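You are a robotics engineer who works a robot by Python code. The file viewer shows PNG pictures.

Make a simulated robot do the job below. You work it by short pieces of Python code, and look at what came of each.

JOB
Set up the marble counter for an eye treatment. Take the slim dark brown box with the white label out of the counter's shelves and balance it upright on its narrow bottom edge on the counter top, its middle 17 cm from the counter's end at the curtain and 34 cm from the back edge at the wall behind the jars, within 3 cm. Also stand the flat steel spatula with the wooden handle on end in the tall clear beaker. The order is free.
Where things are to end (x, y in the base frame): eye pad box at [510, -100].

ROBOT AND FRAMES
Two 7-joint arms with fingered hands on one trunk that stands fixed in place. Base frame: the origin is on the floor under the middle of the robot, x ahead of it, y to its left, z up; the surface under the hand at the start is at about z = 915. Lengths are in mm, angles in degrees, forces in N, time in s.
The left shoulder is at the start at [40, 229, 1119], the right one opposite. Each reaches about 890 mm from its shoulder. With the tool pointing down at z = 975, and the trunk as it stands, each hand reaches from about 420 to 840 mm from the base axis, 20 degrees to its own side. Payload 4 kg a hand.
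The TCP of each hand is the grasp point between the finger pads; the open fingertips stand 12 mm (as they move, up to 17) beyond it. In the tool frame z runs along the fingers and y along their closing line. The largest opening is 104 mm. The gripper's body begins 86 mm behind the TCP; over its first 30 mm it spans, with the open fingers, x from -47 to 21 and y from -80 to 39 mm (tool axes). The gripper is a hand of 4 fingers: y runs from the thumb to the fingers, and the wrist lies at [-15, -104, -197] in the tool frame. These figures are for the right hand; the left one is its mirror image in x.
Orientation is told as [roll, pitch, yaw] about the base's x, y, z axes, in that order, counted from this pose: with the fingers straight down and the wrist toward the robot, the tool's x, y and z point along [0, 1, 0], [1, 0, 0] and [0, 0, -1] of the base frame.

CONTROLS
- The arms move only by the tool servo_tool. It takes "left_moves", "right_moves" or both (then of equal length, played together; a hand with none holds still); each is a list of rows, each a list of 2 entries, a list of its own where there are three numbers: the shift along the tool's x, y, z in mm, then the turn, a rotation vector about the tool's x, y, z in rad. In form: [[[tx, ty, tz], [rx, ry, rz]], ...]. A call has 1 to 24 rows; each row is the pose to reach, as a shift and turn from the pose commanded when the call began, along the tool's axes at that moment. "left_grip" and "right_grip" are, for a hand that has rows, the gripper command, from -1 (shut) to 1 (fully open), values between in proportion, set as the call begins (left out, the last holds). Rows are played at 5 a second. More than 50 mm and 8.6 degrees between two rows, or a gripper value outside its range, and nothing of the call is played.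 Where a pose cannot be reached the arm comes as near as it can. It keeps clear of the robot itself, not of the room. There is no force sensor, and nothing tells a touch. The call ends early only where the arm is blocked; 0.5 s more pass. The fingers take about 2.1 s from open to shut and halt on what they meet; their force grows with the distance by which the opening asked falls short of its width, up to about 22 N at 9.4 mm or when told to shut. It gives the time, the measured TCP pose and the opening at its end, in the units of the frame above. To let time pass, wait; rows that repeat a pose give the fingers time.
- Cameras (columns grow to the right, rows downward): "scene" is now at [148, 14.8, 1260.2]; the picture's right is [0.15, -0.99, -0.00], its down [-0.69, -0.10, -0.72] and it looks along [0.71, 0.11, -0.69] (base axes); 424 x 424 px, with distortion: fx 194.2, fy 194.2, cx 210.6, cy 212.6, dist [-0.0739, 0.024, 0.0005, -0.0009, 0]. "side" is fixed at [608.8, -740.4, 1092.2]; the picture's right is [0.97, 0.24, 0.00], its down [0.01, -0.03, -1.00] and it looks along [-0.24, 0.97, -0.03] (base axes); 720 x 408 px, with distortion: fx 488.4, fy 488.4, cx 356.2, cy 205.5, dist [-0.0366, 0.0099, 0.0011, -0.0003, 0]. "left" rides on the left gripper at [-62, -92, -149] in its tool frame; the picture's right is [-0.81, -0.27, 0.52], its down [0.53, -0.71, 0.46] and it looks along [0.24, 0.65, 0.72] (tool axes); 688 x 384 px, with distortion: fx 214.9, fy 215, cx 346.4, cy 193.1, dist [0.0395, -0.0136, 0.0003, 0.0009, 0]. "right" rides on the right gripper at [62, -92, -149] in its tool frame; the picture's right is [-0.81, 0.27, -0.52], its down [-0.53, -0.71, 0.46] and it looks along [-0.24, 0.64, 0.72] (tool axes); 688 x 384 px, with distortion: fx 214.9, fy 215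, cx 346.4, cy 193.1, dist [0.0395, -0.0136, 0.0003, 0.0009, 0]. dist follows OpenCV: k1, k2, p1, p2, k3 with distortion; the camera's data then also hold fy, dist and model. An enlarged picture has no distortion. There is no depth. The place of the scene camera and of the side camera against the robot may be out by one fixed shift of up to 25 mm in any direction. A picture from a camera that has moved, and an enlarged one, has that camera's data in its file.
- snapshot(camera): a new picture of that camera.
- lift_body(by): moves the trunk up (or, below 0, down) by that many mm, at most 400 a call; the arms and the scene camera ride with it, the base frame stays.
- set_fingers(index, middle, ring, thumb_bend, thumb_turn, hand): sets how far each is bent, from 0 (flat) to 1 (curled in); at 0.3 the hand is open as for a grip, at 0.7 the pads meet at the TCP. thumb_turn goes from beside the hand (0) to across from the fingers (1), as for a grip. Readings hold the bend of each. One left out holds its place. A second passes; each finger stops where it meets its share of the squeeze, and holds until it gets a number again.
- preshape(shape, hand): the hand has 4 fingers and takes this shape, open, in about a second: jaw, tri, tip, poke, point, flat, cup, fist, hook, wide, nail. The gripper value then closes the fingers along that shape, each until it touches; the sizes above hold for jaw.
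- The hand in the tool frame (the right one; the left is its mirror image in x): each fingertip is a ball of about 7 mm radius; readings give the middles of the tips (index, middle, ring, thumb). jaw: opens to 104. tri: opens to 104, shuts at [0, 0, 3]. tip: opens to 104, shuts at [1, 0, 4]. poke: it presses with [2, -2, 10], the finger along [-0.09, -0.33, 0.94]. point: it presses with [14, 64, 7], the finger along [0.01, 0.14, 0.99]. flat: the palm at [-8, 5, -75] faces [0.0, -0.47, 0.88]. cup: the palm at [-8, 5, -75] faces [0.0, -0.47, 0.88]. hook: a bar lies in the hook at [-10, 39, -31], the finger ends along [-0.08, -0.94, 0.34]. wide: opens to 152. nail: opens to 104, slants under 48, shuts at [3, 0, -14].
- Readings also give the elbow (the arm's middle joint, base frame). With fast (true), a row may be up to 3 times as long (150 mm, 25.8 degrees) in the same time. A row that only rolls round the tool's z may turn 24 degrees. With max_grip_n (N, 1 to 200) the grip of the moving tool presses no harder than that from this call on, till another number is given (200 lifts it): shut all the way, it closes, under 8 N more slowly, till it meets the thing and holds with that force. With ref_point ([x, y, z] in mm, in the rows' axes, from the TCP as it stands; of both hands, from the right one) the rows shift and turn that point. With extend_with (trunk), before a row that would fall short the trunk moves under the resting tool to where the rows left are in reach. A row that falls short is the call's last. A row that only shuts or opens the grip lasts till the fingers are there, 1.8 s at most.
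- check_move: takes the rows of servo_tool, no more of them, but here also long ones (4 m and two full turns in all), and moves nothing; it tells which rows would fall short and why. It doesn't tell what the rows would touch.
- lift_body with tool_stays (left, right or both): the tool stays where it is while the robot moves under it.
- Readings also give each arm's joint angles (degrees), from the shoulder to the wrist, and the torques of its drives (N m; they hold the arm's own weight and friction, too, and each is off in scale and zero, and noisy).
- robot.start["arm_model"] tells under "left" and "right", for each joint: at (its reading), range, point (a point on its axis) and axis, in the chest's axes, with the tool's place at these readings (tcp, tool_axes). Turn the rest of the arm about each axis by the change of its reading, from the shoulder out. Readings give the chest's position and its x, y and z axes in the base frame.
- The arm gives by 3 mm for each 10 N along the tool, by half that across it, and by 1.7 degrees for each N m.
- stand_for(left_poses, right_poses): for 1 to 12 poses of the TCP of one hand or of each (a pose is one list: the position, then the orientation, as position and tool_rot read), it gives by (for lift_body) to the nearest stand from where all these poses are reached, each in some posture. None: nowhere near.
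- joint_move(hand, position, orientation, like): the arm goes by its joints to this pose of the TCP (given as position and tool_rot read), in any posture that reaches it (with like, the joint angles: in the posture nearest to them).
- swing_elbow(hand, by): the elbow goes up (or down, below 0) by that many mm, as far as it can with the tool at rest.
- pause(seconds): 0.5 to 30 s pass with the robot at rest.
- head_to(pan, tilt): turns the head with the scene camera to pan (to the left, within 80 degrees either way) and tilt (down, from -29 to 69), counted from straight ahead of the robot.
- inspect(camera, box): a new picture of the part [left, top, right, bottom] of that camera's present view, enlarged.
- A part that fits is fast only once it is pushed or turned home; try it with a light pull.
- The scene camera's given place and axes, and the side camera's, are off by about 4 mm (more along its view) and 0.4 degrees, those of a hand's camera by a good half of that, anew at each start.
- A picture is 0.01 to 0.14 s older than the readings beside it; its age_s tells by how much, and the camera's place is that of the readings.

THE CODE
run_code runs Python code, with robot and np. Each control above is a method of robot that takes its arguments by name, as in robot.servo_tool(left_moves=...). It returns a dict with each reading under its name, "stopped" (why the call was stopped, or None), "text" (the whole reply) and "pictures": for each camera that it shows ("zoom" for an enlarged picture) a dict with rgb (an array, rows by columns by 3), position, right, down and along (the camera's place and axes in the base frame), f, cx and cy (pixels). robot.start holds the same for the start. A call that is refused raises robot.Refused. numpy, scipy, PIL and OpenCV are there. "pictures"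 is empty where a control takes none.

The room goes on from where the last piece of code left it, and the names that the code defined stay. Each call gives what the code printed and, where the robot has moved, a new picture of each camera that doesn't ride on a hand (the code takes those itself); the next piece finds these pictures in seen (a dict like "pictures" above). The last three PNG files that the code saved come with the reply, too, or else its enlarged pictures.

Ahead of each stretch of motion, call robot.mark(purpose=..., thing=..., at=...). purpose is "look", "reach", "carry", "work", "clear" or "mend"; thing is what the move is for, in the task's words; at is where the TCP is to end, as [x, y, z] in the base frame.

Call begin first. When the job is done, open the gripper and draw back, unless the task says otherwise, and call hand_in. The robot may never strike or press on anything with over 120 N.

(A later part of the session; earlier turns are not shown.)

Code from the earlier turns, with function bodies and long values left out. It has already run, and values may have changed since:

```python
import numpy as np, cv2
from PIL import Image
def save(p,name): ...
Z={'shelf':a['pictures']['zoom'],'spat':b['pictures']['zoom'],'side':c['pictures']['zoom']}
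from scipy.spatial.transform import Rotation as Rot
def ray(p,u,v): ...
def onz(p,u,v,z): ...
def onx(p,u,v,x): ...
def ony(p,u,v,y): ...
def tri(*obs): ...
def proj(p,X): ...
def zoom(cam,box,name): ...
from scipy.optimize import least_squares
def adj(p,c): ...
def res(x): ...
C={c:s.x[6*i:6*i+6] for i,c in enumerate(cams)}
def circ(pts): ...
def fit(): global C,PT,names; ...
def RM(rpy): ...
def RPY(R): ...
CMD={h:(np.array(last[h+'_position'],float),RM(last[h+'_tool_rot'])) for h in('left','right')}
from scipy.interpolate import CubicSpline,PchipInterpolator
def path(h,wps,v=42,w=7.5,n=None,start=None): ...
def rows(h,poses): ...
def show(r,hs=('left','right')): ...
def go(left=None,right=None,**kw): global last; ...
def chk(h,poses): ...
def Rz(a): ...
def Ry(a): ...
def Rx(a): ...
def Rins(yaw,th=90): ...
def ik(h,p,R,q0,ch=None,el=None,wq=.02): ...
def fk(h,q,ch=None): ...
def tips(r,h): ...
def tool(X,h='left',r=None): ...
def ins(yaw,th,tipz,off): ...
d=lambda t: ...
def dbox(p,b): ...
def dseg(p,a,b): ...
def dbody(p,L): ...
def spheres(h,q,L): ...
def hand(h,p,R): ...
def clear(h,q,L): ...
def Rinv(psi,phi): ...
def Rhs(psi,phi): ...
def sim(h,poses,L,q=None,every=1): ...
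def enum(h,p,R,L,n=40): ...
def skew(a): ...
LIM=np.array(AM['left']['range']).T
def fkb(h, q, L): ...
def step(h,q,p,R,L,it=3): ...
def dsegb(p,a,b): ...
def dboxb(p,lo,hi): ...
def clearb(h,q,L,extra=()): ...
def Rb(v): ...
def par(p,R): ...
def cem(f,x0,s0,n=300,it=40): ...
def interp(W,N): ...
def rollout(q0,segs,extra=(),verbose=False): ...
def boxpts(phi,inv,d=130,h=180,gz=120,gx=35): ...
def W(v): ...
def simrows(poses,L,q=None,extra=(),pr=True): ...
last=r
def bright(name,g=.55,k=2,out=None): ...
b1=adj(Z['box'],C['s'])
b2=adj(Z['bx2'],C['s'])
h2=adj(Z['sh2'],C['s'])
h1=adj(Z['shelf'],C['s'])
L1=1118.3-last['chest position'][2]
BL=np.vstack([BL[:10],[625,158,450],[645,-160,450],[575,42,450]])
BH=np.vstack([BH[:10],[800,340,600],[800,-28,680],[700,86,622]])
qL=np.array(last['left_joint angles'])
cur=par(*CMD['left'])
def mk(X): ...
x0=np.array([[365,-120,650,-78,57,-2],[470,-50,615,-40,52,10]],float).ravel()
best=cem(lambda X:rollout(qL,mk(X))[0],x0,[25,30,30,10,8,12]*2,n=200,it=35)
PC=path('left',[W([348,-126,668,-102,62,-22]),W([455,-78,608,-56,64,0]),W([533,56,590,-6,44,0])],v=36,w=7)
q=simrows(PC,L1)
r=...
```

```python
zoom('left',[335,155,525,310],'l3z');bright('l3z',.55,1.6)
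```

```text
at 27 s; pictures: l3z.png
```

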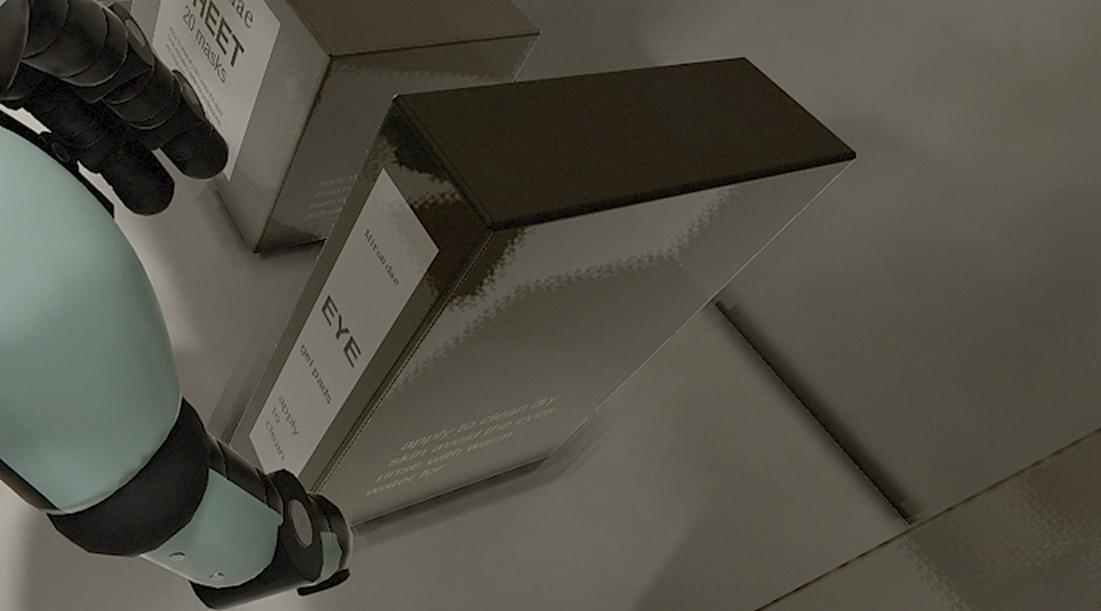

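```python
l3=adj(Z['l3z'],C['l'])
def corner(x,i,j,k): # i: 0 front,1 back ; j: 0 right,1 left ; k: 0 bottom,1 top
    return np.r_[x[0],x[1],x[2]]+Rz(x[3])@np.array([i*x[4],(j-.5)*x[5],k*x[6]])
O=[(l3,(0,1,1),395/1.6,95/1.6,1),(l3,(0,0,1),493/1.6,229/1.6,1),(l3,(1,1,1),746/1.6,57/1.6,1),(l3,(1,0,1),857/1.6,156/1.6,1),(l3,(1,0,0),547/1.6,457/1.6,1),
(b2,(0,1,0),164,363,2),(b2,(0,0,0),222,369,2),(b2,(0,1,1),160,203,2),(b2,(0,0,1),229,210,2),(b1,(0,1,0),166,213,3),(b1,(0,0,0),217,218,3)]
f=lambda x:np.concatenate([(proj(p,corner(x,*c))[0]-[u,v])/w for p,c,u,v,w in O])
s=least_squares(f,[580,64,455,0,112,40,165]);BX=s.x;print(BX,np.round(s.fun,1))
print('SUN',onx(adj(Z['l3'],C['l']),965/1.6,403/1.6,650),onz(adj(Z['l3'],C['l']),692/1.6,540/1.6,BX[2]))
```

```text
[577.6  63.1 457.9  -0.2 120.1  39.2 165.1] [ 0.   0.1  0.2 -0.8 -1.2  0.7  0.6  0.1  0.7 -0.3  0.2  0.4  0.   1.
  0.7 -0.4 -0.1 -0.1  0.   0.1  0.1  0.7]
SUN [650.  -29.5 655.5] [645.1 -28.3 457.9]
at 27 s; pictures: none, as the robot has not moved
```

```python
PD=path('left',[W([565,61,588,-1.5,44,0]),W([613,62,586,0,44,0])],v=22)
print(len(PD));r=go(left=PD)
zoom('left',[230,80,530,330],'l4z');bright('l4z',.55,1.6)
zoom('scene',[170,185,270,285],'bx4');bright('bx4')
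```

```text
6
left err [-0.1  1.4 -0.9] 0.3
t 28.8 stopped None chest [13.4, -0.1, 995.6]
left {'position': [612.9, 63.4, 585.1], 'tool_rot': [-45.8, -0.1, 89.8], 'width': 75.7, 'fingertips': [[-5.9, 46.0, 4.3], [11.1, 45.7, 3.6], [26.7, 46.1, 0.2], [0.1, -46.7, 2.8]], 'bend': [0.4, 0.4, 0.4, 0.41, 0.99], 'joint angles': [36.3, 1.0, -59.1, 73.5, -25.7, -100.7, 153.8], 'elbow': [257.6, 207.9, 731.6], 'joint torques': [13.74, -4.56, 3.85, 6.52, -0.99, 0.21, 0.01]}
at 29 s; pictures: scene, side, l4z.png, bx4.png
```

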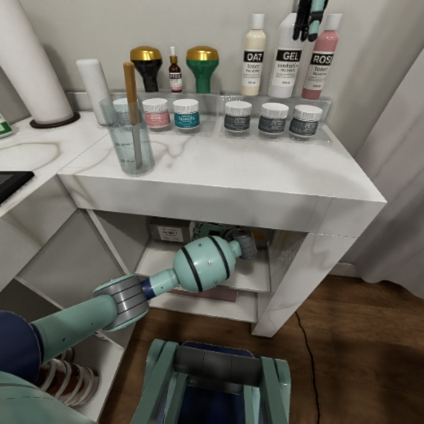

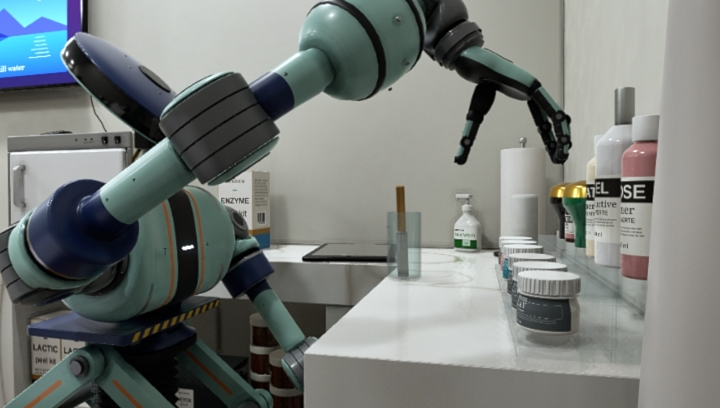

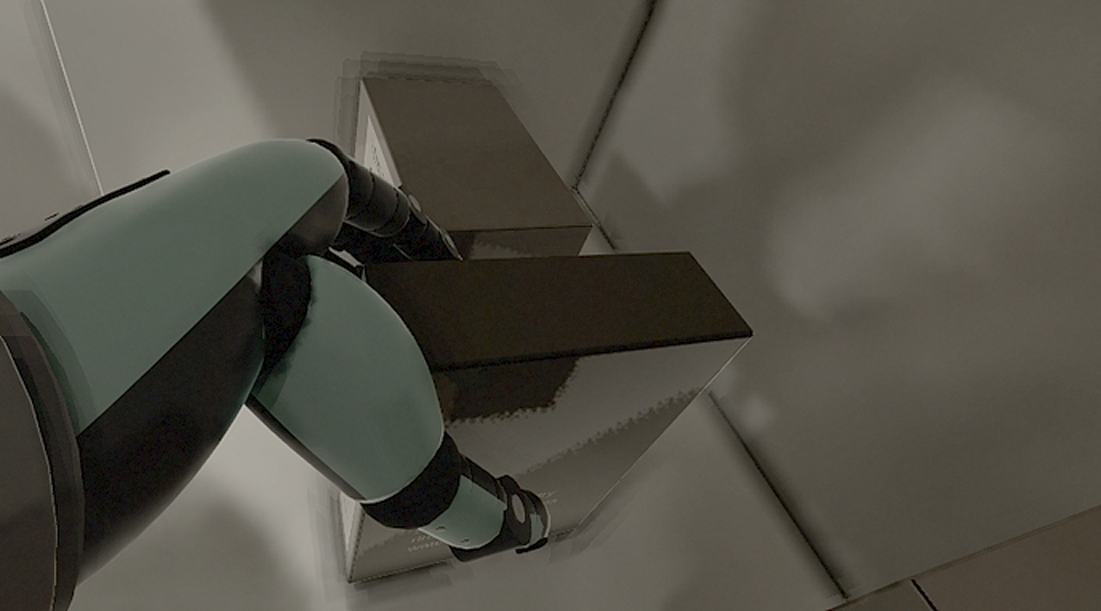

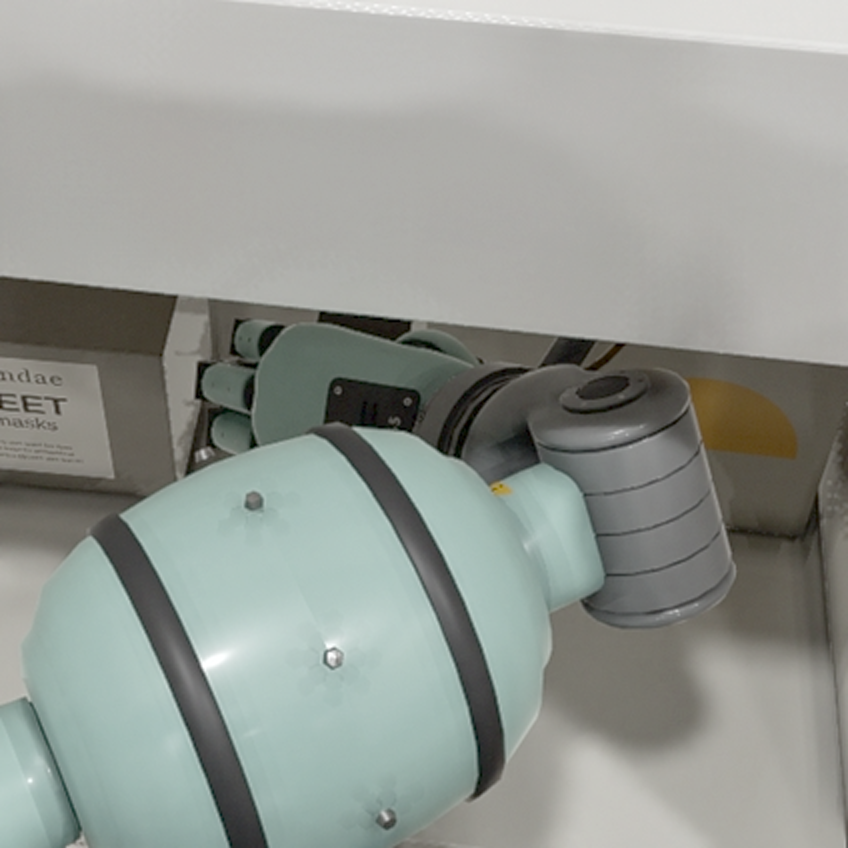

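```python
l4=adj(Z['l4z'],C['l'])
O+=[(l4,(0,1,1),365/1.6,264/1.6,1),(l4,(1,1,1),690/1.6,252/1.6,1),(l4,(1,0,1),752/1.6,335/1.6,1),(l4,(0,0,0),348/1.6,582/1.6,1),(l4,(1,0,0),578/1.6,532/1.6,1.5)]
s=least_squares(f,BX);BX=s.x;print(BX,np.round(s.fun,1))
r=go(left=[CMD['left']],left_grip=-1,max_grip_n=20)
zoom('left',[230,80,530,330],'l5z');bright('l5z',.55,1.6)
```

```text
[576.2  62.2 462.4  -0.4 117.7  38.5 161.9] [ 0.1 -0.1 -0.5 -1.6 -2.1  1.2 -0.7  0.5  0.4 -0.6  0.9 -0.6  0.4  0.1
  1.5 -0.2  0.3  0.1  0.4 -0.3  0.3  0.3  0.7 -0.8  0.3  0.3  2.6 -0.1
 -1.   2.  -1.  -0.7]
left err [-0.4  1.5 -0.8] 0.35
t 30.9 stopped None chest [13.5, 0.0, 995.6]
left {'position': [612.6, 63.5, 585.2], 'tool_rot': [-45.8, -0.2, 89.8], 'width': 33.4, 'fingertips': [[-6.8, 23.0, 3.7], [11.1, 23.4, 4.0], [28.1, 23.0, -0.3], [-1.9, -26.3, 3.0]], 'bend': [0.58, 0.58, 0.58, 0.56, 1.0], 'joint angles': [36.3, 1.0, -59.1, 73.6, -25.7, -100.8, 153.7], 'elbow': [257.6, 207.9, 731.6], 'joint torques': [14.39, -5.11, 3.51, 6.55, -1.01, 0.2, 0.0]}
at 31 s; pictures: scene, side, l5z.png
```

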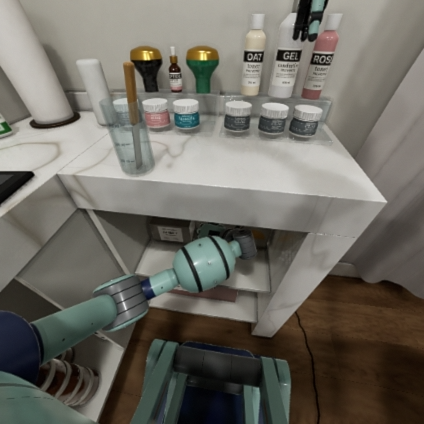

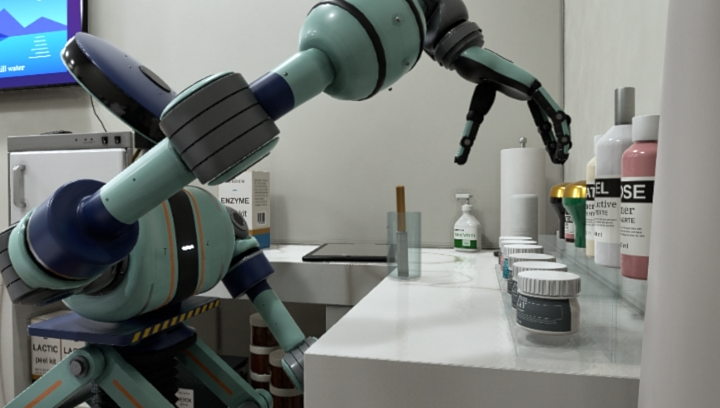

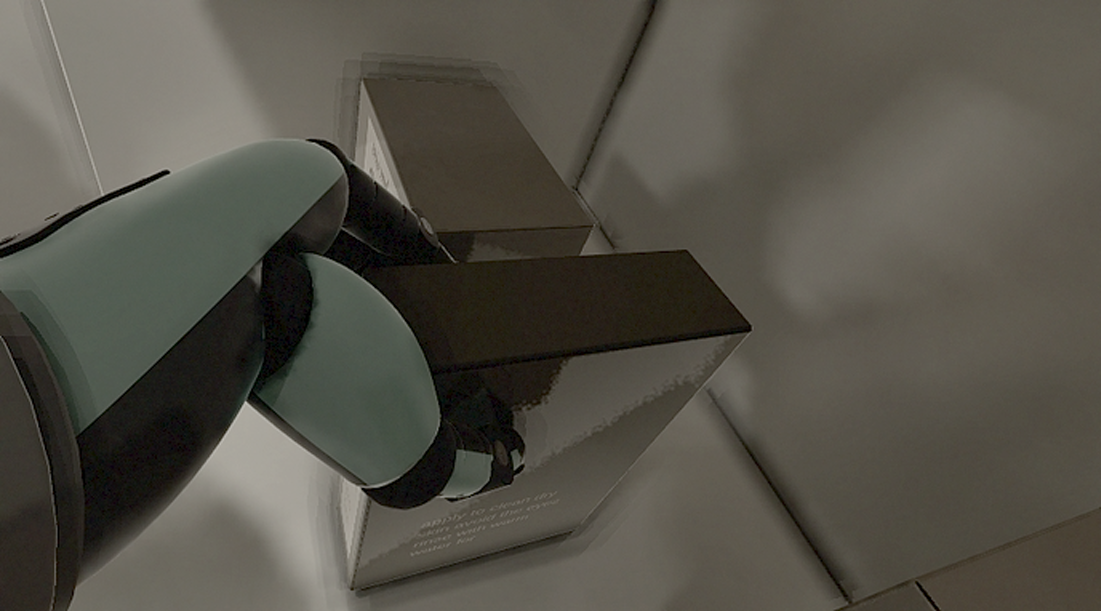

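```python
BL=BL[:12];BH=BH[:12];BH[3][2]=461
pg=np.array(last['left_position']);RG=RM(last['left_tool_rot'])
BXg=np.array([577,62.3,460.5,-.3,119,39,163])
HS=[((-15,-60,-140),40),((-12,5,-95),35),((-12,32,-50),30),((6,24,3),10),((-27,24,0),10),((0,-26,2),10),((0,-38,-55),15),((64,-100,-160),22)]
EX=[(RG.T@(np.array([x,62.3,z])-pg),22) for x in (577+12,696-12) for z in (460.5+14,540,623.5-14)]
qL=np.array(last['left_joint angles']);cur=par(*CMD['left']);L1=1118.3-last['chest position'][2];L2=-65
def mk(X):
    n=len(X);T=lambda a:np.tile(np.array(a,float),(n,1,1));X=X.reshape(n,-1,6)
    return [(np.concatenate([T([[600,62,606,0,44,0],[540,55,612,-6,44,0]]),X],1),L1,18),('lift',L1,L2)]
q1=simrows([W([600,62,606,0,44,0])],L1,extra=EX)
x0=np.array([[450,-30,630,-45,55,0],[340,-100,680,-90,55,-10],[295,-200,710,-108,50,0]],float).ravel()
best=cem(lambda X:rollout(q1,mk(X),EX)[0],x0,[25,30,30,10,8,12]*3,n=200,it=45);print(best[0],best[1].reshape(-1,6));BE=best[1].reshape(-1,6)
c,q2=rollout(q1,mk(best[1][None]),EX,verbose=True)
```

```text
[600.  62. 606.   0.  44.   0.] [  36.    2.  -59.   79.  -26. -105.  152.] [264. 216. 722.] env 12 16 body 52 3
28318.247931135316 [[ 511.6  -31.2  648.1    6.8   61.    81.8]
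 [ 359.4  -70.1  628.3 -109.4   98.7    0.7]
 [ 321.5 -132.4  658.1 -124.5   88.2   -2. ]]
[584.  62. 606.  -2.  44.  -1.] [  34.    4.  -60.   84.  -26. -106.  152.] [255. 225. 715.] env 13 16 body 54 3
[569.  61. 607.  -3.  44.  -2.] [  32.    5.  -60.   88.  -27. -108.  151.] [247. 233. 709.] env 14 16 body 50 5
[556.  59. 609.  -4.  44.  -1.] [  31.    6.  -61.   91.  -27. -109.  151.] [241. 239. 705.] env 15 16 body 39 5
[545.  56. 611.  -5.  44.  -1.] [  31.    7.  -63.   94.  -28. -109.  150.] [237. 245. 703.] env 17 16 body 30 5
[536.  51. 614.  -6.  44.   2.] [  31.    8.  -65.   96.  -28. -110.  147.] [236. 250. 703.] env 20 19 body 24 5
[530.  35. 623.  -6.  48.  16.] [  34.    9.  -71.   98.  -28. -110.  138.] [250. 255. 712.] env 26 19 body 24 5
[526.  11. 634.  -4.  52.  39.] [  39.   10.  -79.  100.  -27. -110.  123.] [272. 259. 729.] env 35 19 body 30 5
[520. -14. 644.   2.  57.  63.] [  45.   10.  -85.  102.  -23. -107.  107.] [295. 261. 750.] env 39 15 body 42 5
[512. -31. 648.   7.  61.  82.] [  49.   11.  -87.  104.  -18. -104.   96.] [309. 263. 766.] env 44 8 body 54 5
[488. -41. 646.  11.  66.  96.] [  50.   11.  -88.  108.  -11. -103.   88.] [314. 266. 772.] env 36 21 body 59 5
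[448. -49. 640.  21.  73. 114.] [  50.   11.  -88.  113.   -3. -104.   81.] [315. 267. 773.] env 30 21 body 59 5
[404. -57. 633.  41.  78. 142.] [  50.   11.  -88.  117.    4. -105.   75.] [313. 264. 770.] env 34 21 body 56 5
[369. -65. 629.  64.  80. 172.] [  49.   10.  -88.  119.   10. -106.   72.] [310. 259. 766.] env 61 3 body 50 15
[ 353.  -76.  629.   74.   82. -173.] [  49.   10.  -88.  120.   12. -104.   70.] [309. 257. 764.] env 62 10 body 47 15
[ 341.  -88.  632.   84.   84. -160.] [  48.    9.  -87.  121.   15. -102.   69.] [309. 253. 764.] env 57 10 body 49 15
[ 331. -101.  638.   97.   86. -144.] [  48.    8.  -87.  121.   16. -100.   67.] [309. 248. 764.] env 53 10 body 48 14
[ 324. -116.  647.  120.   88. -119.] [ 48.   7. -86. 122.  17. -98.  67.] [310. 242. 764.] env 50 10 body 45 14
[ 321. -132.  658. -125.   88.   -2.] [ 48.   6. -85. 122.  17. -96.  67.] [310. 238. 764.] env 47 10 body 47 14
lift 122.69999999999993 env 47 10 body 47 14
lift 75.77499999999995 env 46 10 body 61 14
lift 28.849999999999966 env 43 10 body 74 13
lift -18.075000000000017 env 41 10 body 81 15
lift -65.0 env 41 10 body 82 15
at 31 s; pictures: none, as the robot has not moved
```

```python
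UPt=RG.T@np.array([0,0,1.])
def tiltcost(W_,N=18):
    V,RR=interp(W_,N);t=np.degrees(np.arccos(np.clip((RR@UPt)[...,2],-1,1)));return 3*(np.maximum(0,t-10)**2).sum(1),t
def mk(X):
    n=len(X);T=lambda a:np.tile(np.array(a,float),(n,1,1));X=X.reshape(n,-1,6)
    return [(np.concatenate([T([[600,62,608,0,44,0],[545,52,618,-7,46,0]]),X],1),L1,18),('lift',L1,L2)]
x0=np.array([[460,-10,650,-40,50,0],[345,-70,680,-90,55,-5],[300,-200,710,-112,50,0]],float).ravel()
best=cem(lambda X:rollout(q1,mk(X),EX)[0]+tiltcost(mk(X)[0][0])[0],x0,[25,30,30,10,6,8]*3,n=200,it=45);print(best[0],best[1].reshape(-1,6));BE=best[1].reshape(-1,6)
c,q2=rollout(q1,mk(best[1][None]),EX,verbose=True);print(tiltcost(mk(best[1][None])[0][0])[1])
```

```text
34913.882528299866 [[ 338.7 -110.2  728.4  -89.6   53.9  -15.9]
 [ 337.4 -153.8  727.9  -98.    52.    -8.9]
 [ 311.6 -175.9  736.7  -99.3   53.7   -6.1]]
[596.  61. 609.  -0.  44.   0.] [  36.    2.  -59.   81.  -26. -106.  151.] [263. 218. 721.] env 15 19 body 53 3
[587.  60. 610.  -2.  45.   0.] [  35.    3.  -60.   84.  -26. -107.  150.] [259. 223. 717.] env 16 19 body 55 3
[572.  57. 613.  -3.  45.   0.] [  34.    5.  -61.   88.  -26. -108.  149.] [252. 231. 713.] env 18 19 body 56 5
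[555.  54. 616.  -6.  46.   0.] [  32.    6.  -62.   93.  -26. -109.  147.] [245. 241. 708.] env 18 15 body 43 5
[530.  46. 623. -10.  47.  -0.] [  31.    8.  -64.  100.  -25. -111.  144.] [237. 252. 704.] env 9 15 body 27 5
[479.  12. 649. -27.  50.  -3.] [  30.   12.  -67.  114.  -21. -112.  135.] [230. 272. 701.] env 17 15 body 12 5
[416. -35. 684. -53.  53.  -8.] [  31.   13.  -70.  127.  -12. -111.  123.] [233. 279. 704.] env 41 3 body 21 5
[362. -81. 715. -77.  54. -14.] [  33.   11.  -70.  134.   -1. -109.  113.] [246. 266. 711.] env 16 21 body 35 5
[ 339. -110.  728.  -90.   54.  -16.] [  35.    9.  -70.  134.    6. -106.  108.] [256. 254. 716.] env 49 21 body 44 5
[ 338. -124.  728.  -93.   53.  -14.] [  36.    9.  -71.  133.    8. -102.  105.] [260. 254. 719.] env 53 9 body 47 5
[ 338. -135.  728.  -95.   53.  -12.] [ 37.   9. -71. 132.   9. -98. 103.] [263. 255. 722.] env 50 9 body 48 5
[ 338. -143.  728.  -96.   52.  -11.] [ 37.   9. -72. 131.  10. -95. 102.] [265. 256. 723.] env 48 9 body 49 5
[ 338. -150.  728.  -98.   52.   -9.] [ 38.   9. -72. 130.  10. -93. 100.] [267. 255. 725.] env 47 10 body 50 5
[ 337. -157.  728.  -98.   52.   -9.] [ 38.   9. -72. 129.  11. -92. 100.] [269. 252. 726.] env 42 10 body 51 5
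[ 333. -163.  729.  -99.   52.   -8.] [ 38.   8. -73. 129.  11. -92.  99.] [271. 247. 727.] env 40 10 body 51 5
[ 327. -168.  731.  -99.   53.   -7.] [ 39.   7. -74. 129.  10. -92.  99.] [272. 241. 728.] env 42 10 body 51 5
[ 320. -173.  734. -100.   53.   -7.] [ 39.   6. -74. 129.  10. -93.  99.] [273. 234. 728.] env 46 10 body 51 5
[ 312. -176.  737.  -99.   54.   -6.] [ 39.   4. -75. 130.   9. -95.  99.] [273. 226. 729.] env 53 10 body 50 5
lift 122.69999999999993 env 53 10 body 50 5
lift 75.77499999999995 env 50 10 body 54 7
lift 28.849999999999966 env 49 10 body 54 7
lift -18.075000000000017 env 49 10 body 55 7
lift -65.0 env 57 10 body 55 7
[[ 0.3  0.2  0.4  0.9  1.5  2.6  6.1 10.6 13.8 14.3 13.1 11.9 10.9 10.1
   9.8  9.7  9.7 10.  10.4]]
at 31 s; pictures: none, as the robot has not moved
```

```python
def interp(W,N):
    n,k,_=W.shape;Q=Rot.from_matrix(Rb(W[...,3:]).reshape(-1,3,3)).as_quat().reshape(n,k,4)
    for i in range(1,k): Q[:,i]*=np.sign((Q[:,i]*Q[:,i-1]).sum(1))[:,None]
    V=PchipInterpolator(np.arange(k),np.concatenate([W[...,:3],Q],2),axis=1)(np.linspace(0,k-1,120))
    d=np.sqrt((np.diff(V[...,:3],axis=1)**2).sum(-1)+(600**2)*(np.diff(V[...,3:],axis=1)**2).sum(-1));S=np.concatenate([np.zeros((n,1)),np.cumsum(d,1)],1)
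    out=np.empty((n,N+1,7))
    for a in range(n):
        u=np.interp(np.linspace(0,S[a,-1],N+1),S[a],np.arange(120));i=np.minimum(u.astype(int),118);w=(u-i)[:,None];out[a]=V[a,i]*(1-w)+V[a,i+1]*w
    return out[...,:3],Rot.from_quat(out[...,3:].reshape(-1,4)).as_matrix().reshape(n,N+1,3,3)
def tiltcost(W_,N=18):
    V,RR=interp(W_,N);t=np.degrees(np.arccos(np.clip((RR@UPt)[...,2],-1,1)));return 1.5*(np.maximum(0,t-15)**2).sum(1),t
def mk(X):
    n=len(X);T=lambda a:np.tile(np.array(a,float),(n,1,1));X=X.reshape(n,-1,6)
    return [(np.concatenate([T([[600,62,608,0,44,0]]),X],1),L1,18),('lift',L1,L2)]
x0=np.array([[545,35,620,-15,48,5],[450,-15,640,-55,56,0],[360,-60,680,-95,58,-8],[315,-150,715,-108,52,-5]],float).ravel()
best=cem(lambda X:rollout(q1,mk(X),EX)[0]+tiltcost(mk(X)[0][0])[0],x0,[15,18,18,8,6,8]*4,n=220,it=55);print(best[0],best[1].reshape(-1,6));BE=best[1].reshape(-1,6)
c,q2=rollout(q1,mk(best[1][None]),EX,verbose=True);print(tiltcost(mk(best[1][None])[0][0])[1])
sN=adj(seen['scene'],C['s']);hh=172-L1/4;kx=np.sqrt(242**2-hh**2)
print(proj(sN,[[5+kx+36,100,937-L1-hh],[5+kx+36,-100,937-L1-hh],[5+kx+36,135,937-L1-hh],[5+kx+36,-135,937-L1-hh]]))
```

```text
15729.629583079202 [[ 578.5   73.4  627.9    3.3   37.    20.7]
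 [ 495.7  -32.1  645.   -22.9   59.    27.9]
 [ 385.9  -59.3  670.9  -86.7   64.7  -22.3]
 [ 249.8 -308.1  803.4 -117.4   52.2   20.5]]
[594.  72. 618.   6.  39.  12.] [  36.    4.  -65.   80.  -33. -107.  151.] [264. 227. 721.] env 23 16 body 61 3
[579.  73. 628.   3.  37.  21.] [  36.    9.  -71.   88.  -35. -107.  146.] [260. 256. 720.] env 36 16 body 44 5
[561.  53. 633.  -2.  40.  25.] [  37.   12.  -74.   94.  -34. -106.  139.] [260. 269. 721.] env 31 21 body 32 5
[544.  25. 636.  -8.  46.  28.] [  37.   11.  -76.   99.  -31. -106.  131.] [263. 269. 724.] env 20 21 body 28 5
[525.  -3. 640. -13.  51.  29.] [  38.   11.  -77.  102.  -26. -106.  125.] [267. 263. 726.] env 30 15 body 29 5
[502. -28. 644. -21.  58.  29.] [  39.   10.  -77.  106.  -21. -106.  118.] [271. 258. 728.] env 31 15 body 32 5
[473. -40. 650. -34.  64.  21.] [  38.   10.  -75.  112.  -13. -108.  113.] [269. 262. 727.] env 39 19 body 36 5
[443. -45. 655. -55.  67.   2.] [  37.   11.  -71.  117.   -5. -108.  109.] [263. 268. 724.] env 33 21 body 42 5
[410. -51. 663. -78.  67. -17.] [  35.   12.  -68.  123.    3. -109.  107.] [255. 274. 718.] env 23 21 body 45 5
[374. -66. 676. -89.  64. -22.] [  34.   12.  -68.  128.    7. -109.  105.] [249. 274. 714.] env 17 21 body 41 5
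[351. -93. 692. -95.  62. -19.] [  35.   11.  -70.  130.    8. -106.  102.] [253. 264. 715.] env 39 21 body 41 5
[ 333. -123.  708.  -99.   60.  -15.] [  36.    8.  -72.  131.   10. -103.   99.] [260. 250. 719.] env 56 9 body 44 5
[ 317. -153.  724. -103.   58.  -10.] [ 38.   6. -73. 130.  12. -98.  95.] [268. 236. 725.] env 56 10 body 50 5
[ 303. -184.  740. -106.   56.   -5.] [ 40.   3. -74. 129.  14. -93.  91.] [277. 221. 732.] env 55 10 body 57 7
[ 289. -215.  756. -109.   55.    1.] [ 42.   1. -75. 127.  16. -88.  87.] [286. 204. 741.] env 66 10 body 54 7
[ 276. -246.  772. -112.   54.    7.] [ 44.  -2. -76. 124.  19. -82.  82.] [295. 187. 752.] env 78 10 body 55 7
[ 263. -277.  787. -115.   53.   14.] [ 47.  -5. -76. 120.  23. -75.  77.] [303. 168. 764.] env 84 3 body 58 7
[ 250. -308.  803. -117.   52.   20.] [ 49.  -9. -77. 115.  26. -69.  71.] [310. 148. 779.] env 73 3 body 65 15
lift 122.69999999999993 env 73 3 body 65 15
lift 75.77499999999995 env 66 3 body 65 15
lift 28.849999999999966 env 66 3 body 66 15
lift -18.075000000000017 env 65 3 body 66 15
lift -65.0 env 67 3 body 67 15
[[ 0.3 10.3 17.  18.6 19.4 20.6 22.1 22.5 22.9 24.2 23.4 20.9 18.  15.1
  12.4 10.7 10.6 12.5 15.6]]
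[[172.9 332.4]
 [269.7 347.6]
 [156.9 329.6]
 [287.3 350. ]]
at 31 s; pictures: none, as the robot has not moved
```

```python
BP=np.array([RG.T@(corner(BXg,i,j,k)-pg) for i in (0,.5,1) for j in(0,1) for k in (0,.5,1)])
def boxclear(p,R,L):
    X=p+BP@R.T;d=dboxb(X[:,None],BL,BH);i,j=np.unravel_index(d.argmin(),d.shape)
    return round(d.min()),int(j),round(min(dbody(x,L) for x in X)),round(float(np.degrees(np.arccos(min(1,(R@UPt)[2])))))
def simfull(poses,L,q=None):
    q=np.array(last['left_joint angles'] if q is None else q,float)
    for p,R in poses:
        q=step('left',q[None],p[None],R[None],L,5)[0][0];de,db=clearb('left',q[None],L)
        print(np.round(par(p,R)),np.round(q),np.round(fkb('left',q[None],L)[2][0,3]),'env',round(de[0].min()),de[0].argmin(),'body',round(db[0].min()),db[0].argmin()+2,'box',boxclear(p,R,L))
    return q
PE0=path('left',[W([611,62,598,0,44,0]),W([596,62,608,0,45,0])],v=12)
PE=path('left',[W([548,42,620,-12,49,5]),W([478,-15,640,-45,61,8]),W([405,-38,660,-85,64,-12]),W([340,-85,688,-101,59,-12]),W([297,-205,735,-110,50,0])],start=PE0[-1],v=36,w=7)
print(len(PE0),len(PE));q=simfull(PE0+PE,L1)
chk('left',(PE0[-1:]+PE)[:24]);
```

```text
5 19
[613.  62. 589.   0.  44.  -0.] [  37.    1.  -59.   74.  -26. -101.  154.] [267. 208. 724.] env 43 6 body 49 3 box (3, 3, 342, 0)
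[611.  62. 597.   0.  44.  -0.] [  37.    1.  -59.   76.  -26. -102.  153.] [268. 210. 725.] env 37 6 body 51 3 box (11, 3, 340, 0)
[606.  62. 604.   0.  44.   0.] [  36.    2.  -59.   78.  -26. -104.  152.] [267. 213. 724.] env 32 15 body 52 3 box (18, 3, 335, 0)
[599.  62. 607.   0.  45.   0.] [  36.    2.  -59.   80.  -25. -106.  151.] [265. 216. 722.] env 28 15 body 53 3 box (21, 3, 327, 1)
[596.  62. 608.   0.  45.   0.] [  36.    2.  -59.   81.  -25. -106.  151.] [264. 216. 721.] env 27 15 body 53 3 box (21, 3, 324, 1)
[589.  59. 610.  -2.  45.   1.] [  35.    3.  -60.   83.  -25. -107.  149.] [261. 223. 719.] env 25 15 body 56 3 box (22, 3, 316, 1)
[567.  51. 615.  -7.  47.   3.] [  34.    6.  -62.   91.  -25. -107.  144.] [253. 241. 714.] env 21 15 body 52 5 box (25, 3, 294, 3)
[549.  42. 620. -12.  49.   5.] [  33.    9.  -65.   97.  -24. -107.  140.] [249. 256. 712.] env 16 15 body 40 5 box (27, 3, 274, 6)
[534.  32. 624. -17.  51.   7.] [  33.   11.  -67.  101.  -22. -107.  135.] [248. 267. 712.] env 12 15 body 33 5 box (28, 3, 259, 8)
[522.  21. 627. -22.  53.   8.] [  34.   13.  -68.  105.  -20. -106.  131.] [249. 276. 714.] env 8 15 body 30 5 box (29, 3, 247, 10)
[511.  10. 631. -28.  55.   9.] [  34.   14.  -70.  108.  -17. -104.  126.] [251. 284. 717.] env 8 15 body 31 5 box (29, 3, 237, 13)
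[499.  -1. 634. -34.  58.  10.] [  35.   15.  -71.  111.  -14. -103.  122.] [254. 291. 720.] env 14 15 body 33 5 box (31, 3, 226, 15)
[486. -11. 638. -41.  60.   9.] [  36.   16.  -71.  114.  -11. -101.  118.] [256. 298. 724.] env 22 3 body 36 5 box (33, 3, 213, 17)
[469. -19. 643. -50.  62.   6.] [  37.   18.  -72.  117.   -7. -100.  114.] [258. 305. 727.] env 15 3 body 41 5 box (36, 3, 196, 18)
[450. -24. 647. -61.  64.   0.] [ 37.  19. -71. 121.  -1. -99. 110.] [259. 313. 731.] env 7 3 body 49 5 box (40, 3, 178, 20)
[429. -30. 653. -74.  65.  -7.] [ 37.  20. -70. 124.   5. -98. 106.] [260. 321. 734.] env -1 3 body 56 5 box (42, 1, 158, 21)
[405. -38. 660. -85.  64. -12.] [ 37.  22. -70. 128.   9. -96. 103.] [258. 329. 735.] env -9 3 body 60 5 box (37, 1, 136, 21)
[377. -53. 670. -92.  62. -13.] [ 37.  22. -71. 131.  11. -94. 101.] [256. 331. 734.] env -11 3 body 59 5 box (30, 1, 112, 19)
[350. -73. 682. -98.  60. -12.] [ 37.  21. -73. 134.  12. -93.  99.] [257. 325. 733.] env -5 3 body 56 5 box (54, 1, 88, 18)
[ 330. -100.  695. -104.   58.  -11.] [ 38.  18. -73. 134.  15. -90.  96.] [264. 311. 733.] env 9 3 body 54 5 box (84, 1, 69, 15)
[ 315. -129.  708. -107.   55.   -9.] [ 39.  15. -75. 133.  16. -87.  94.] [270. 293. 733.] env 27 3 body 51 5 box (98, 1, 60, 13)
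[ 304. -161.  720. -109.   53.   -5.] [ 40.  12. -76. 131.  16. -84.  93.] [275. 272. 734.] env 48 3 body 50 5 box (100, 1, 57, 10)
[ 298. -194.  731. -110.   51.   -1.] [ 41.   8. -76. 128.  16. -79.  91.] [280. 250. 735.] env 56 10 body 52 5 box (100, 1, 67, 7)
[ 297. -205.  735. -110.   50.    0.] [ 41.   7. -76. 127.  16. -78.  90.] [282. 243. 736.] env 57 10 body 53 5 box (98, 1, 74, 6)
every row is in reach
left fingertips at the last pose, as now bent (base frame): [[317.0, -220.0, 734.0], [321.0, -207.0, 723.0], [327.0, -193.0, 715.0], [272.0, -199.0, 731.0]]
at 31 s; pictures: scene, side
```

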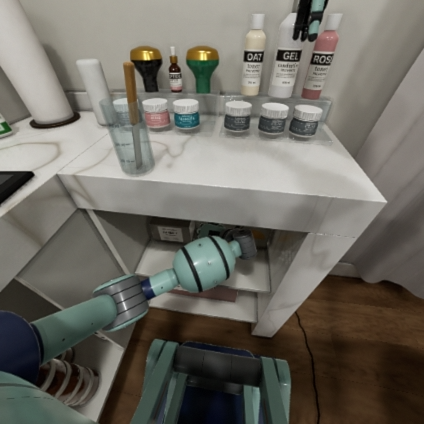

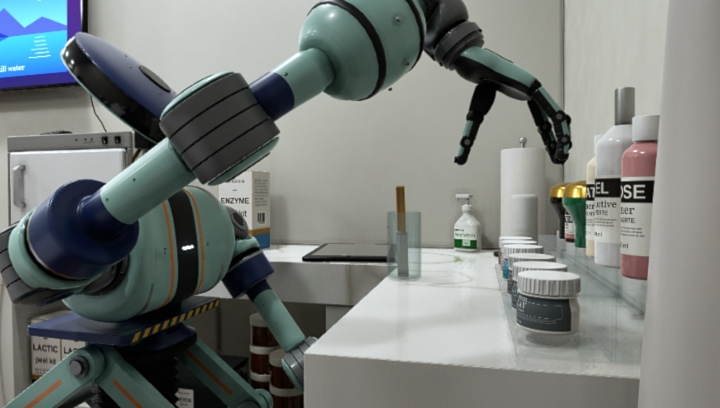

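```python
def ro2(q0,W_,L,N=22,Lend=None):
    n=len(W_);q=np.tile(q0,(n,1)).astype(float);cost=np.zeros(n);V,RR=interp(W_,N)
    bm=np.full(len(BL),40.);bm[3]=17
    def pen(q,p,R,L):
        de,db=clearb('left',q,L);lim=np.minimum(q-LIM[0],LIM[1]-q)
        X=p[:,None]+np.einsum('nij,kj->nki',R,BP);dbx=dboxb(X[:,:,None],BL,BH).min(1)
        P3=lambda a:(np.maximum(0,a)**3).sum(1)/10
        return P3(np.r_[[48]*8,[36]*8]-de)+P3(42-db)+P3(bm-dbx)*1.5+30*P3(9-lim)
    for i in range(1,N+1):
        q2,e=step('left',q,V[:,i],RR[:,i],L,2);ang=3-np.einsum('nij,nij->n',RR[:,i],RR[:,i-1])
        t=np.degrees(np.arccos(np.clip((RR[:,i]@UPt)[:,2],-1,1)))
        cost+=pen(q2,V[:,i],RR[:,i],L)+5*e**2+.5*((q2-q)**2).sum(1)+.08*((V[:,i]-V[:,i-1])**2).sum(1)+2*3283*ang+.8*np.maximum(0,t-12)**2;q=q2
    if Lend is not None:
        for L_ in np.linspace(L,Lend,4): cost+=pen(q,V[:,-1],RR[:,-1],L_-0) if False else 0
    return cost,q
def mkW(X):
    n=len(X);T=lambda a:np.tile(np.array(a,float),(n,1,1))
    return np.concatenate([T([[596,62,604,0,44,0]]),X.reshape(n,-1,6),T([[290,-215,745,-108,50,0]])],1)
q1=simrows([W([596,62,604,0,44,0])],L1,pr=False)
x0=np.array([[550,35,612,-8,46,12],[490,-30,635,-28,58,20],[390,-62,668,-84,64,-18]],float).ravel()
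best=cem(lambda X:ro2(q1,mkW(X),L1)[0],x0,[15,18,14,8,6,8]*3,n=220,it=50);BE=mkW(best[1][None])[0];print(best[0],BE)
PE0=path('left',[W([611,62,597,0,44,0]),W([596,62,604,0,44,0])],v=12)
PE=path('left',[W(v) for v in BE[1:]],start=PE0[-1],v=36,w=7)
print(len(PE0),len(PE));q=simfull(PE,L1,q1)
```

```text
5365.554614028764 [[ 596.    62.   604.     0.    44.     0. ]
 [ 557.6   63.6  610.4   -3.2   49.1   18.2]
 [ 503.2  -28.9  627.7  -23.4   61.5   24.8]
 [ 372.2  -55.4  704.8  -81.7   54.7  -23.2]
 [ 290.  -215.   745.  -108.    50.     0. ]]
4 21
[592.  62. 604.   0.  44.   2.] [  35.    3.  -60.   81.  -27. -106.  151.] [261. 221. 719.] env 34 15 body 55 3 box (18, 3, 320, 1)
[581.  63. 606.  -0.  46.   9.] [  35.    5.  -64.   85.  -27. -107.  146.] [259. 235. 717.] env 39 15 body 58 5 box (16, 3, 308, 6)
[569.  64. 608.  -1.  47.  14.] [  35.    8.  -66.   89.  -27. -107.  141.] [257. 250. 717.] env 42 15 body 48 5 box (15, 3, 295, 10)
[556.  63. 611.  -3.  49.  19.] [  35.   11.  -68.   94.  -26. -107.  136.] [255. 267. 717.] env 42 15 body 40 5 box (15, 3, 282, 13)
[546.  52. 613.  -7.  52.  22.] [  35.   12.  -70.   98.  -25. -106.  132.] [256. 274. 719.] env 40 15 body 35 5 box (14, 3, 270, 16)
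[536.  30. 616. -11.  55.  24.] [  36.   12.  -72.   99.  -23. -106.  127.] [260. 271. 721.] env 36 15 body 34 5 box (14, 3, 261, 19)
[525.   3. 620. -15.  57.  26.] [  37.   10.  -74.  100.  -21. -105.  123.] [265. 262. 724.] env 31 15 body 34 5 box (15, 3, 251, 21)
[510. -23. 625. -21.  61.  26.] [  38.    9.  -75.  102.  -18. -105.  118.] [269. 254. 726.] env 27 15 body 35 5 box (18, 3, 236, 22)
[483. -36. 638. -32.  63.  18.] [  38.   10.  -74.  109.  -14. -107.  115.] [266. 259. 724.] env 29 15 body 34 5 box (30, 3, 210, 21)
[456. -40. 653. -47.  63.   5.] [  36.   11.  -71.  116.   -9. -108.  114.] [259. 269. 720.] env 44 15 body 35 5 box (39, 1, 180, 19)
[431. -43. 669. -61.  62.  -7.] [  34.   13.  -68.  122.   -4. -108.  113.] [251. 277. 716.] env 37 9 body 38 5 box (35, 1, 150, 18)
[404. -47. 686. -72.  58. -17.] [  32.   13.  -66.  128.    1. -109.  113.] [242. 282. 711.] env 34 9 body 41 5 box (31, 1, 121, 18)
[375. -54. 703. -81.  55. -23.] [  31.   14.  -64.  134.    4. -109.  113.] [235. 284. 706.] env 36 3 body 42 5 box (34, 1, 92, 18)
[350. -71. 716. -86.  53. -22.] [  31.   12.  -66.  137.    5. -109.  111.] [236. 276. 706.] env 44 3 body 39 5 box (30, 1, 69, 17)
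[331. -93. 726. -90.  52. -19.] [  32.   11.  -68.  138.    6. -107.  109.] [240. 267. 707.] env 53 3 body 36 5 box (52, 1, 56, 15)
[ 317. -115.  733.  -94.   51.  -16.] [  33.   10.  -71.  137.    6. -104.  106.] [245. 258. 709.] env 62 3 body 36 5 box (76, 1, 48, 13)
[ 306. -138.  738.  -97.   51.  -13.] [  34.    8.  -72.  136.    8. -100.  103.] [252. 249. 713.] env 71 3 body 37 5 box (96, 1, 46, 11)
[ 298. -161.  742. -101.   50.   -9.] [ 36.   7. -74. 134.   9. -95. 100.] [259. 241. 718.] env 71 10 body 40 5 box (110, 1, 47, 9)
[ 293. -184.  744. -104.   50.   -5.] [ 38.   6. -75. 131.  11. -90.  97.] [266. 233. 723.] env 66 10 body 44 5 box (109, 1, 56, 7)
[ 290. -207.  745. -107.   50.   -1.] [ 39.   4. -76. 128.  13. -84.  93.] [275. 225. 730.] env 65 10 body 49 5 box (109, 1, 70, 6)
[ 290. -215.  745. -108.   50.    0.] [ 40.   4. -76. 127.  14. -82.  92.] [278. 222. 732.] env 65 10 body 51 5 box (106, 1, 76, 6)
at 31 s; pictures: none, as the robot has not moved
```

```python
robot.mark(purpose='carry',thing='slim dark brown box with the white label',at=[487.,-100.,1040.])
r=go(left=PE0)
zoom('left',[230,80,530,330],'l6z');bright('l6z',.55,1.6)
```

```text
left err [-0.4 -0.9 -1.7] 0.22
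t 32.0 stopped None chest [13.6, -0.1, 995.6]
left {'position': [595.6, 61.1, 602.3], 'tool_rot': [-46.0, -0.1, 89.8], 'width': 31.8, 'fingertips': [[-4.9, 23.1, 3.7], [12.0, 23.3, 2.8], [28.6, 22.6, 0.2], [-1.9, -26.3, 3.0]], 'bend': [0.58, 0.58, 0.59, 0.55, 1.0], 'joint angles': [35.0, 2.3, -59.0, 80.4, -26.6, -105.3, 151.5], 'elbow': [249.3, 216.4, 717.8], 'joint torques': [14.37, -4.46, 3.47, 6.51, -1.3, 0.12, 0.1]}
at 32 s; pictures: scene, side, l6z.png
```

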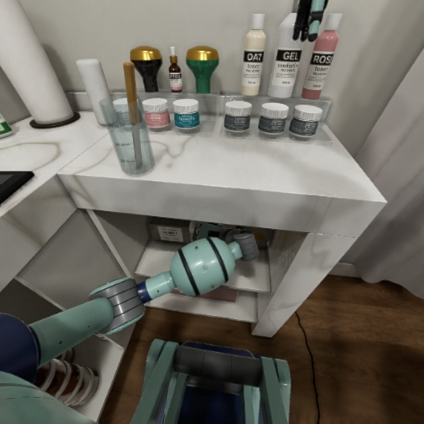

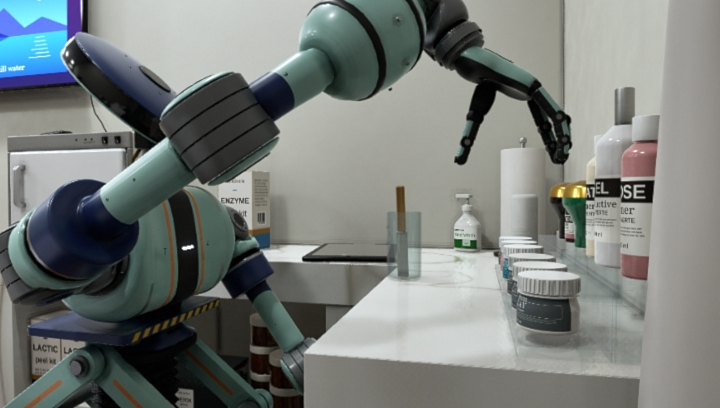

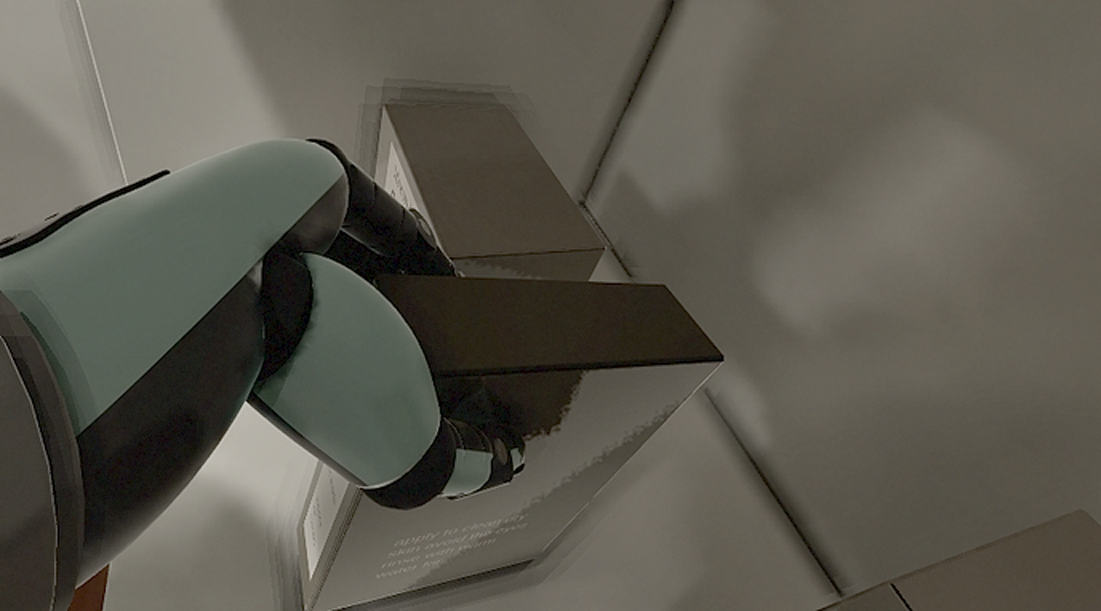

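```python
DIM=np.array([119,39,163.])
def bcorner(x,i,j,k): return x[:3]+Rot.from_euler('ZYX',x[3:6],degrees=True).as_matrix()@(DIM*np.array([i-.5,j-.5,k-.5]))
def fitbox(obs,x0):
    g=lambda x:np.concatenate([(proj(p,bcorner(x,*c))[0]-[u,v]) for p,c,u,v in obs])
    s=least_squares(g,x0);print('box',s.x,'res',np.round(s.fun,1));return s.x
l5=adj(Z['l5z'],C['l']);l6=adj(Z['l6z'],C['l']);k=1.6
x5=fitbox([(l5,(0,1,1),365/k,268/k),(l5,(1,1,1),686/k,251/k),(l5,(1,0,1),751/k,331/k),(l5,(0,0,0),351/k,590/k),(l5,(1,0,0),572/k,533/k)],[636,62,542,0,0,0])
zoom('left',[270,170,470,384],'l6b');bright('l6b',.55,1.6)
x6=fitbox([(l6,(0,1,1),376/k,277/k),(l6,(1,1,1),665/k,285/k),(l6,(1,0,1),724/k,360/k),(l6,(1,0,0),532/k,560/k)],x5)
for x in (x5,x6): print([np.round(bcorner(x,i,j,0),1).tolist() for i in(0,1) for j in (0,1)])
```

```text
box [636.1  63.  540.2   0.7   0.1  -0.7] res [ 0.4 -0.5 -1.   0.7  0.1  0.6 -1.7  0.5  2.5 -1.6]
box [609.4  57.5 550.9   2.9   9.   -2.4] res [ 0.1 -0.4 -1.9  0.   1.2  0.8  0.5 -0.4]
[[576.7, 41.8, 459.1], [576.2, 80.8, 458.6], [695.7, 43.2, 458.8], [695.2, 82.2, 458.3]]
[[539.2, 31.1, 480.7], [537.0, 70.0, 479.1], [656.6, 37.0, 462.0], [654.4, 75.9, 460.4]]
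at 32 s; pictures: l6b.png
```

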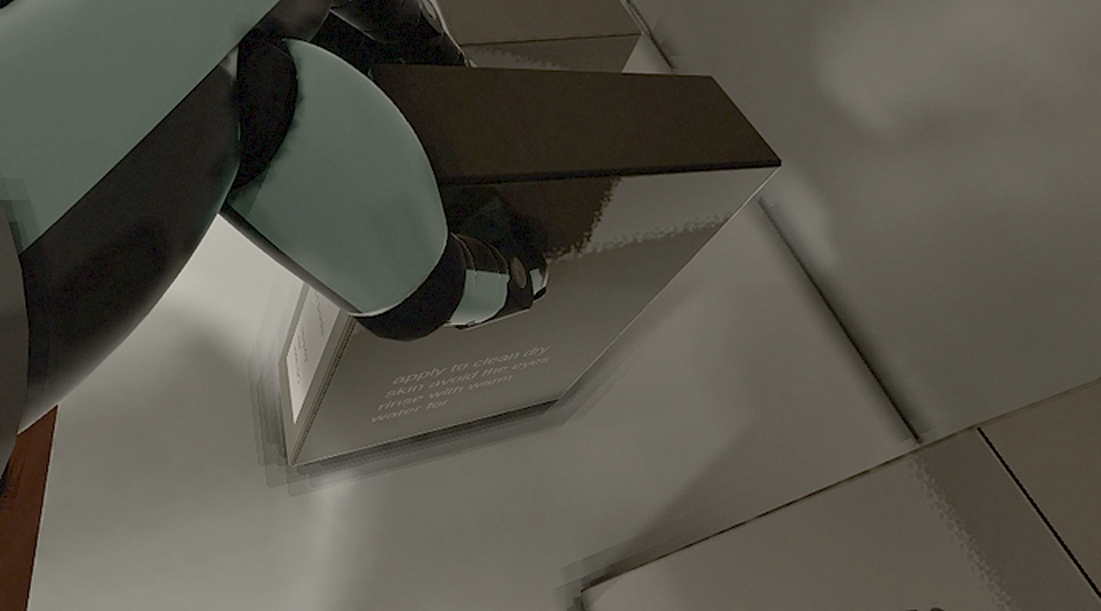

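```python
l6b=adj(Z['l6b'],C['l'])
x6=fitbox([(l6b,(0,1,1),372/k,66/k),(l6b,(1,1,1),711/k,76/k),(l6b,(1,0,1),781/k,165/k),(l6b,(1,0,0),557/k,400/k),(l6b,(0,0,0),294/k,466/k)],x6)
print([np.round(bcorner(x6,i,j,0),1).tolist() for i in(0,1) for j in (0,1)])
RB=lambda x:Rot.from_euler('ZYX',x[3:6],degrees=True).as_matrix()
pn=np.array(last['left_position'])
print('TCP in box frame, before',RB(x5).T@(pg-x5[:3]),'now',RB(x6).T@(pn-x6[:3]))
edge=(bcorner(x6,1,0,0)+bcorner(x6,1,1,0))/2
arc=[np.r_[edge[:2],edge[2]+(458.7-edge[2])*t]+Ry(-x6[4]*t)@(pn-edge) for t in (.25,.65,.92,1)];print(edge,arc)
q=simrows([(a,CMD['left'][1]) for a in arc]+[W([arc[-1][0]+18,59,585,0,44,0])],L1)
```

```text
box [611.6  59.5 548.5   1.6   8.1  -2.7] res [ 0.4 -0.5 -1.4  0.7  0.3  0.6  2.5 -1.4 -1.5  0.3]
[[542.0, 34.2, 477.2], [540.7, 73.2, 475.3], [659.8, 37.5, 460.4], [658.4, 76.4, 458.6]]
TCP in box frame, before [-23.6   0.2  45. ] now [-23.3  -0.4  51.1]
[659.1  56.9 459.5] [array([590.6,  61.1, 599.8]), array([582.8,  61.1, 595.3]), array([577.6,  61.1, 592.1]), array([576.1,  61.1, 591.1])]
[591.  61. 600.   0.  44.   0.] [  34.    2.  -59.   80.  -27. -105.  152.] [257. 216. 716.] env 36 15 body 48 3
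[583.  61. 595.   0.  44.   0.] [  33.    3.  -60.   81.  -27. -106.  153.] [252. 219. 713.] env 40 15 body 47 3
[578.  61. 592.   0.  44.   0.] [  33.    3.  -60.   82.  -28. -106.  153.] [249. 220. 710.] env 44 15 body 46 3
[576.  61. 591.   0.  44.   0.] [  33.    3.  -60.   82.  -28. -106.  153.] [248. 220. 710.] env 45 15 body 46 3
[594.  59. 585.   0.  44.   0.] [  34.    1.  -60.   77.  -27. -103.  154.] [256. 211. 716.] env 51 15 body 43 3
at 32 s; pictures: none, as the robot has not moved
```

```python
Rq=CMD['left'][1]
robot.mark(purpose='mend',thing='slim dark brown box with the white label',at=[594.,59.,583.])
r=go(left=[(np.array(a,float),Rq) for a in ([591.5,61.5,601],[584,61,596],[578.5,60.5,592],[577,60,590])])
zoom('left',[270,170,470,384],'l7');bright('l7',.55,1.6)
```

```text
left err [-0.9 -0.2  2.6] 0.3
t 33.2 stopped None chest [13.9, -0.8, 994.8]
left {'position': [576.1, 59.8, 592.6], 'tool_rot': [-46.2, -0.1, 89.8], 'width': 31.7, 'fingertips': [[-4.9, 23.1, 3.7], [10.9, 22.1, 3.7], [26.7, 22.7, 0.7], [-1.9, -26.3, 3.0]], 'bend': [0.58, 0.58, 0.59, 0.56, 1.0], 'joint angles': [32.5, 2.7, -60.0, 82.2, -28.4, -106.0, 152.8], 'elbow': [234.8, 219.4, 715.1], 'joint torques': [11.61, -3.89, 3.3, 5.09, -0.31, 0.16, -0.14]}
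at 33 s; pictures: scene, side, l7.png
```

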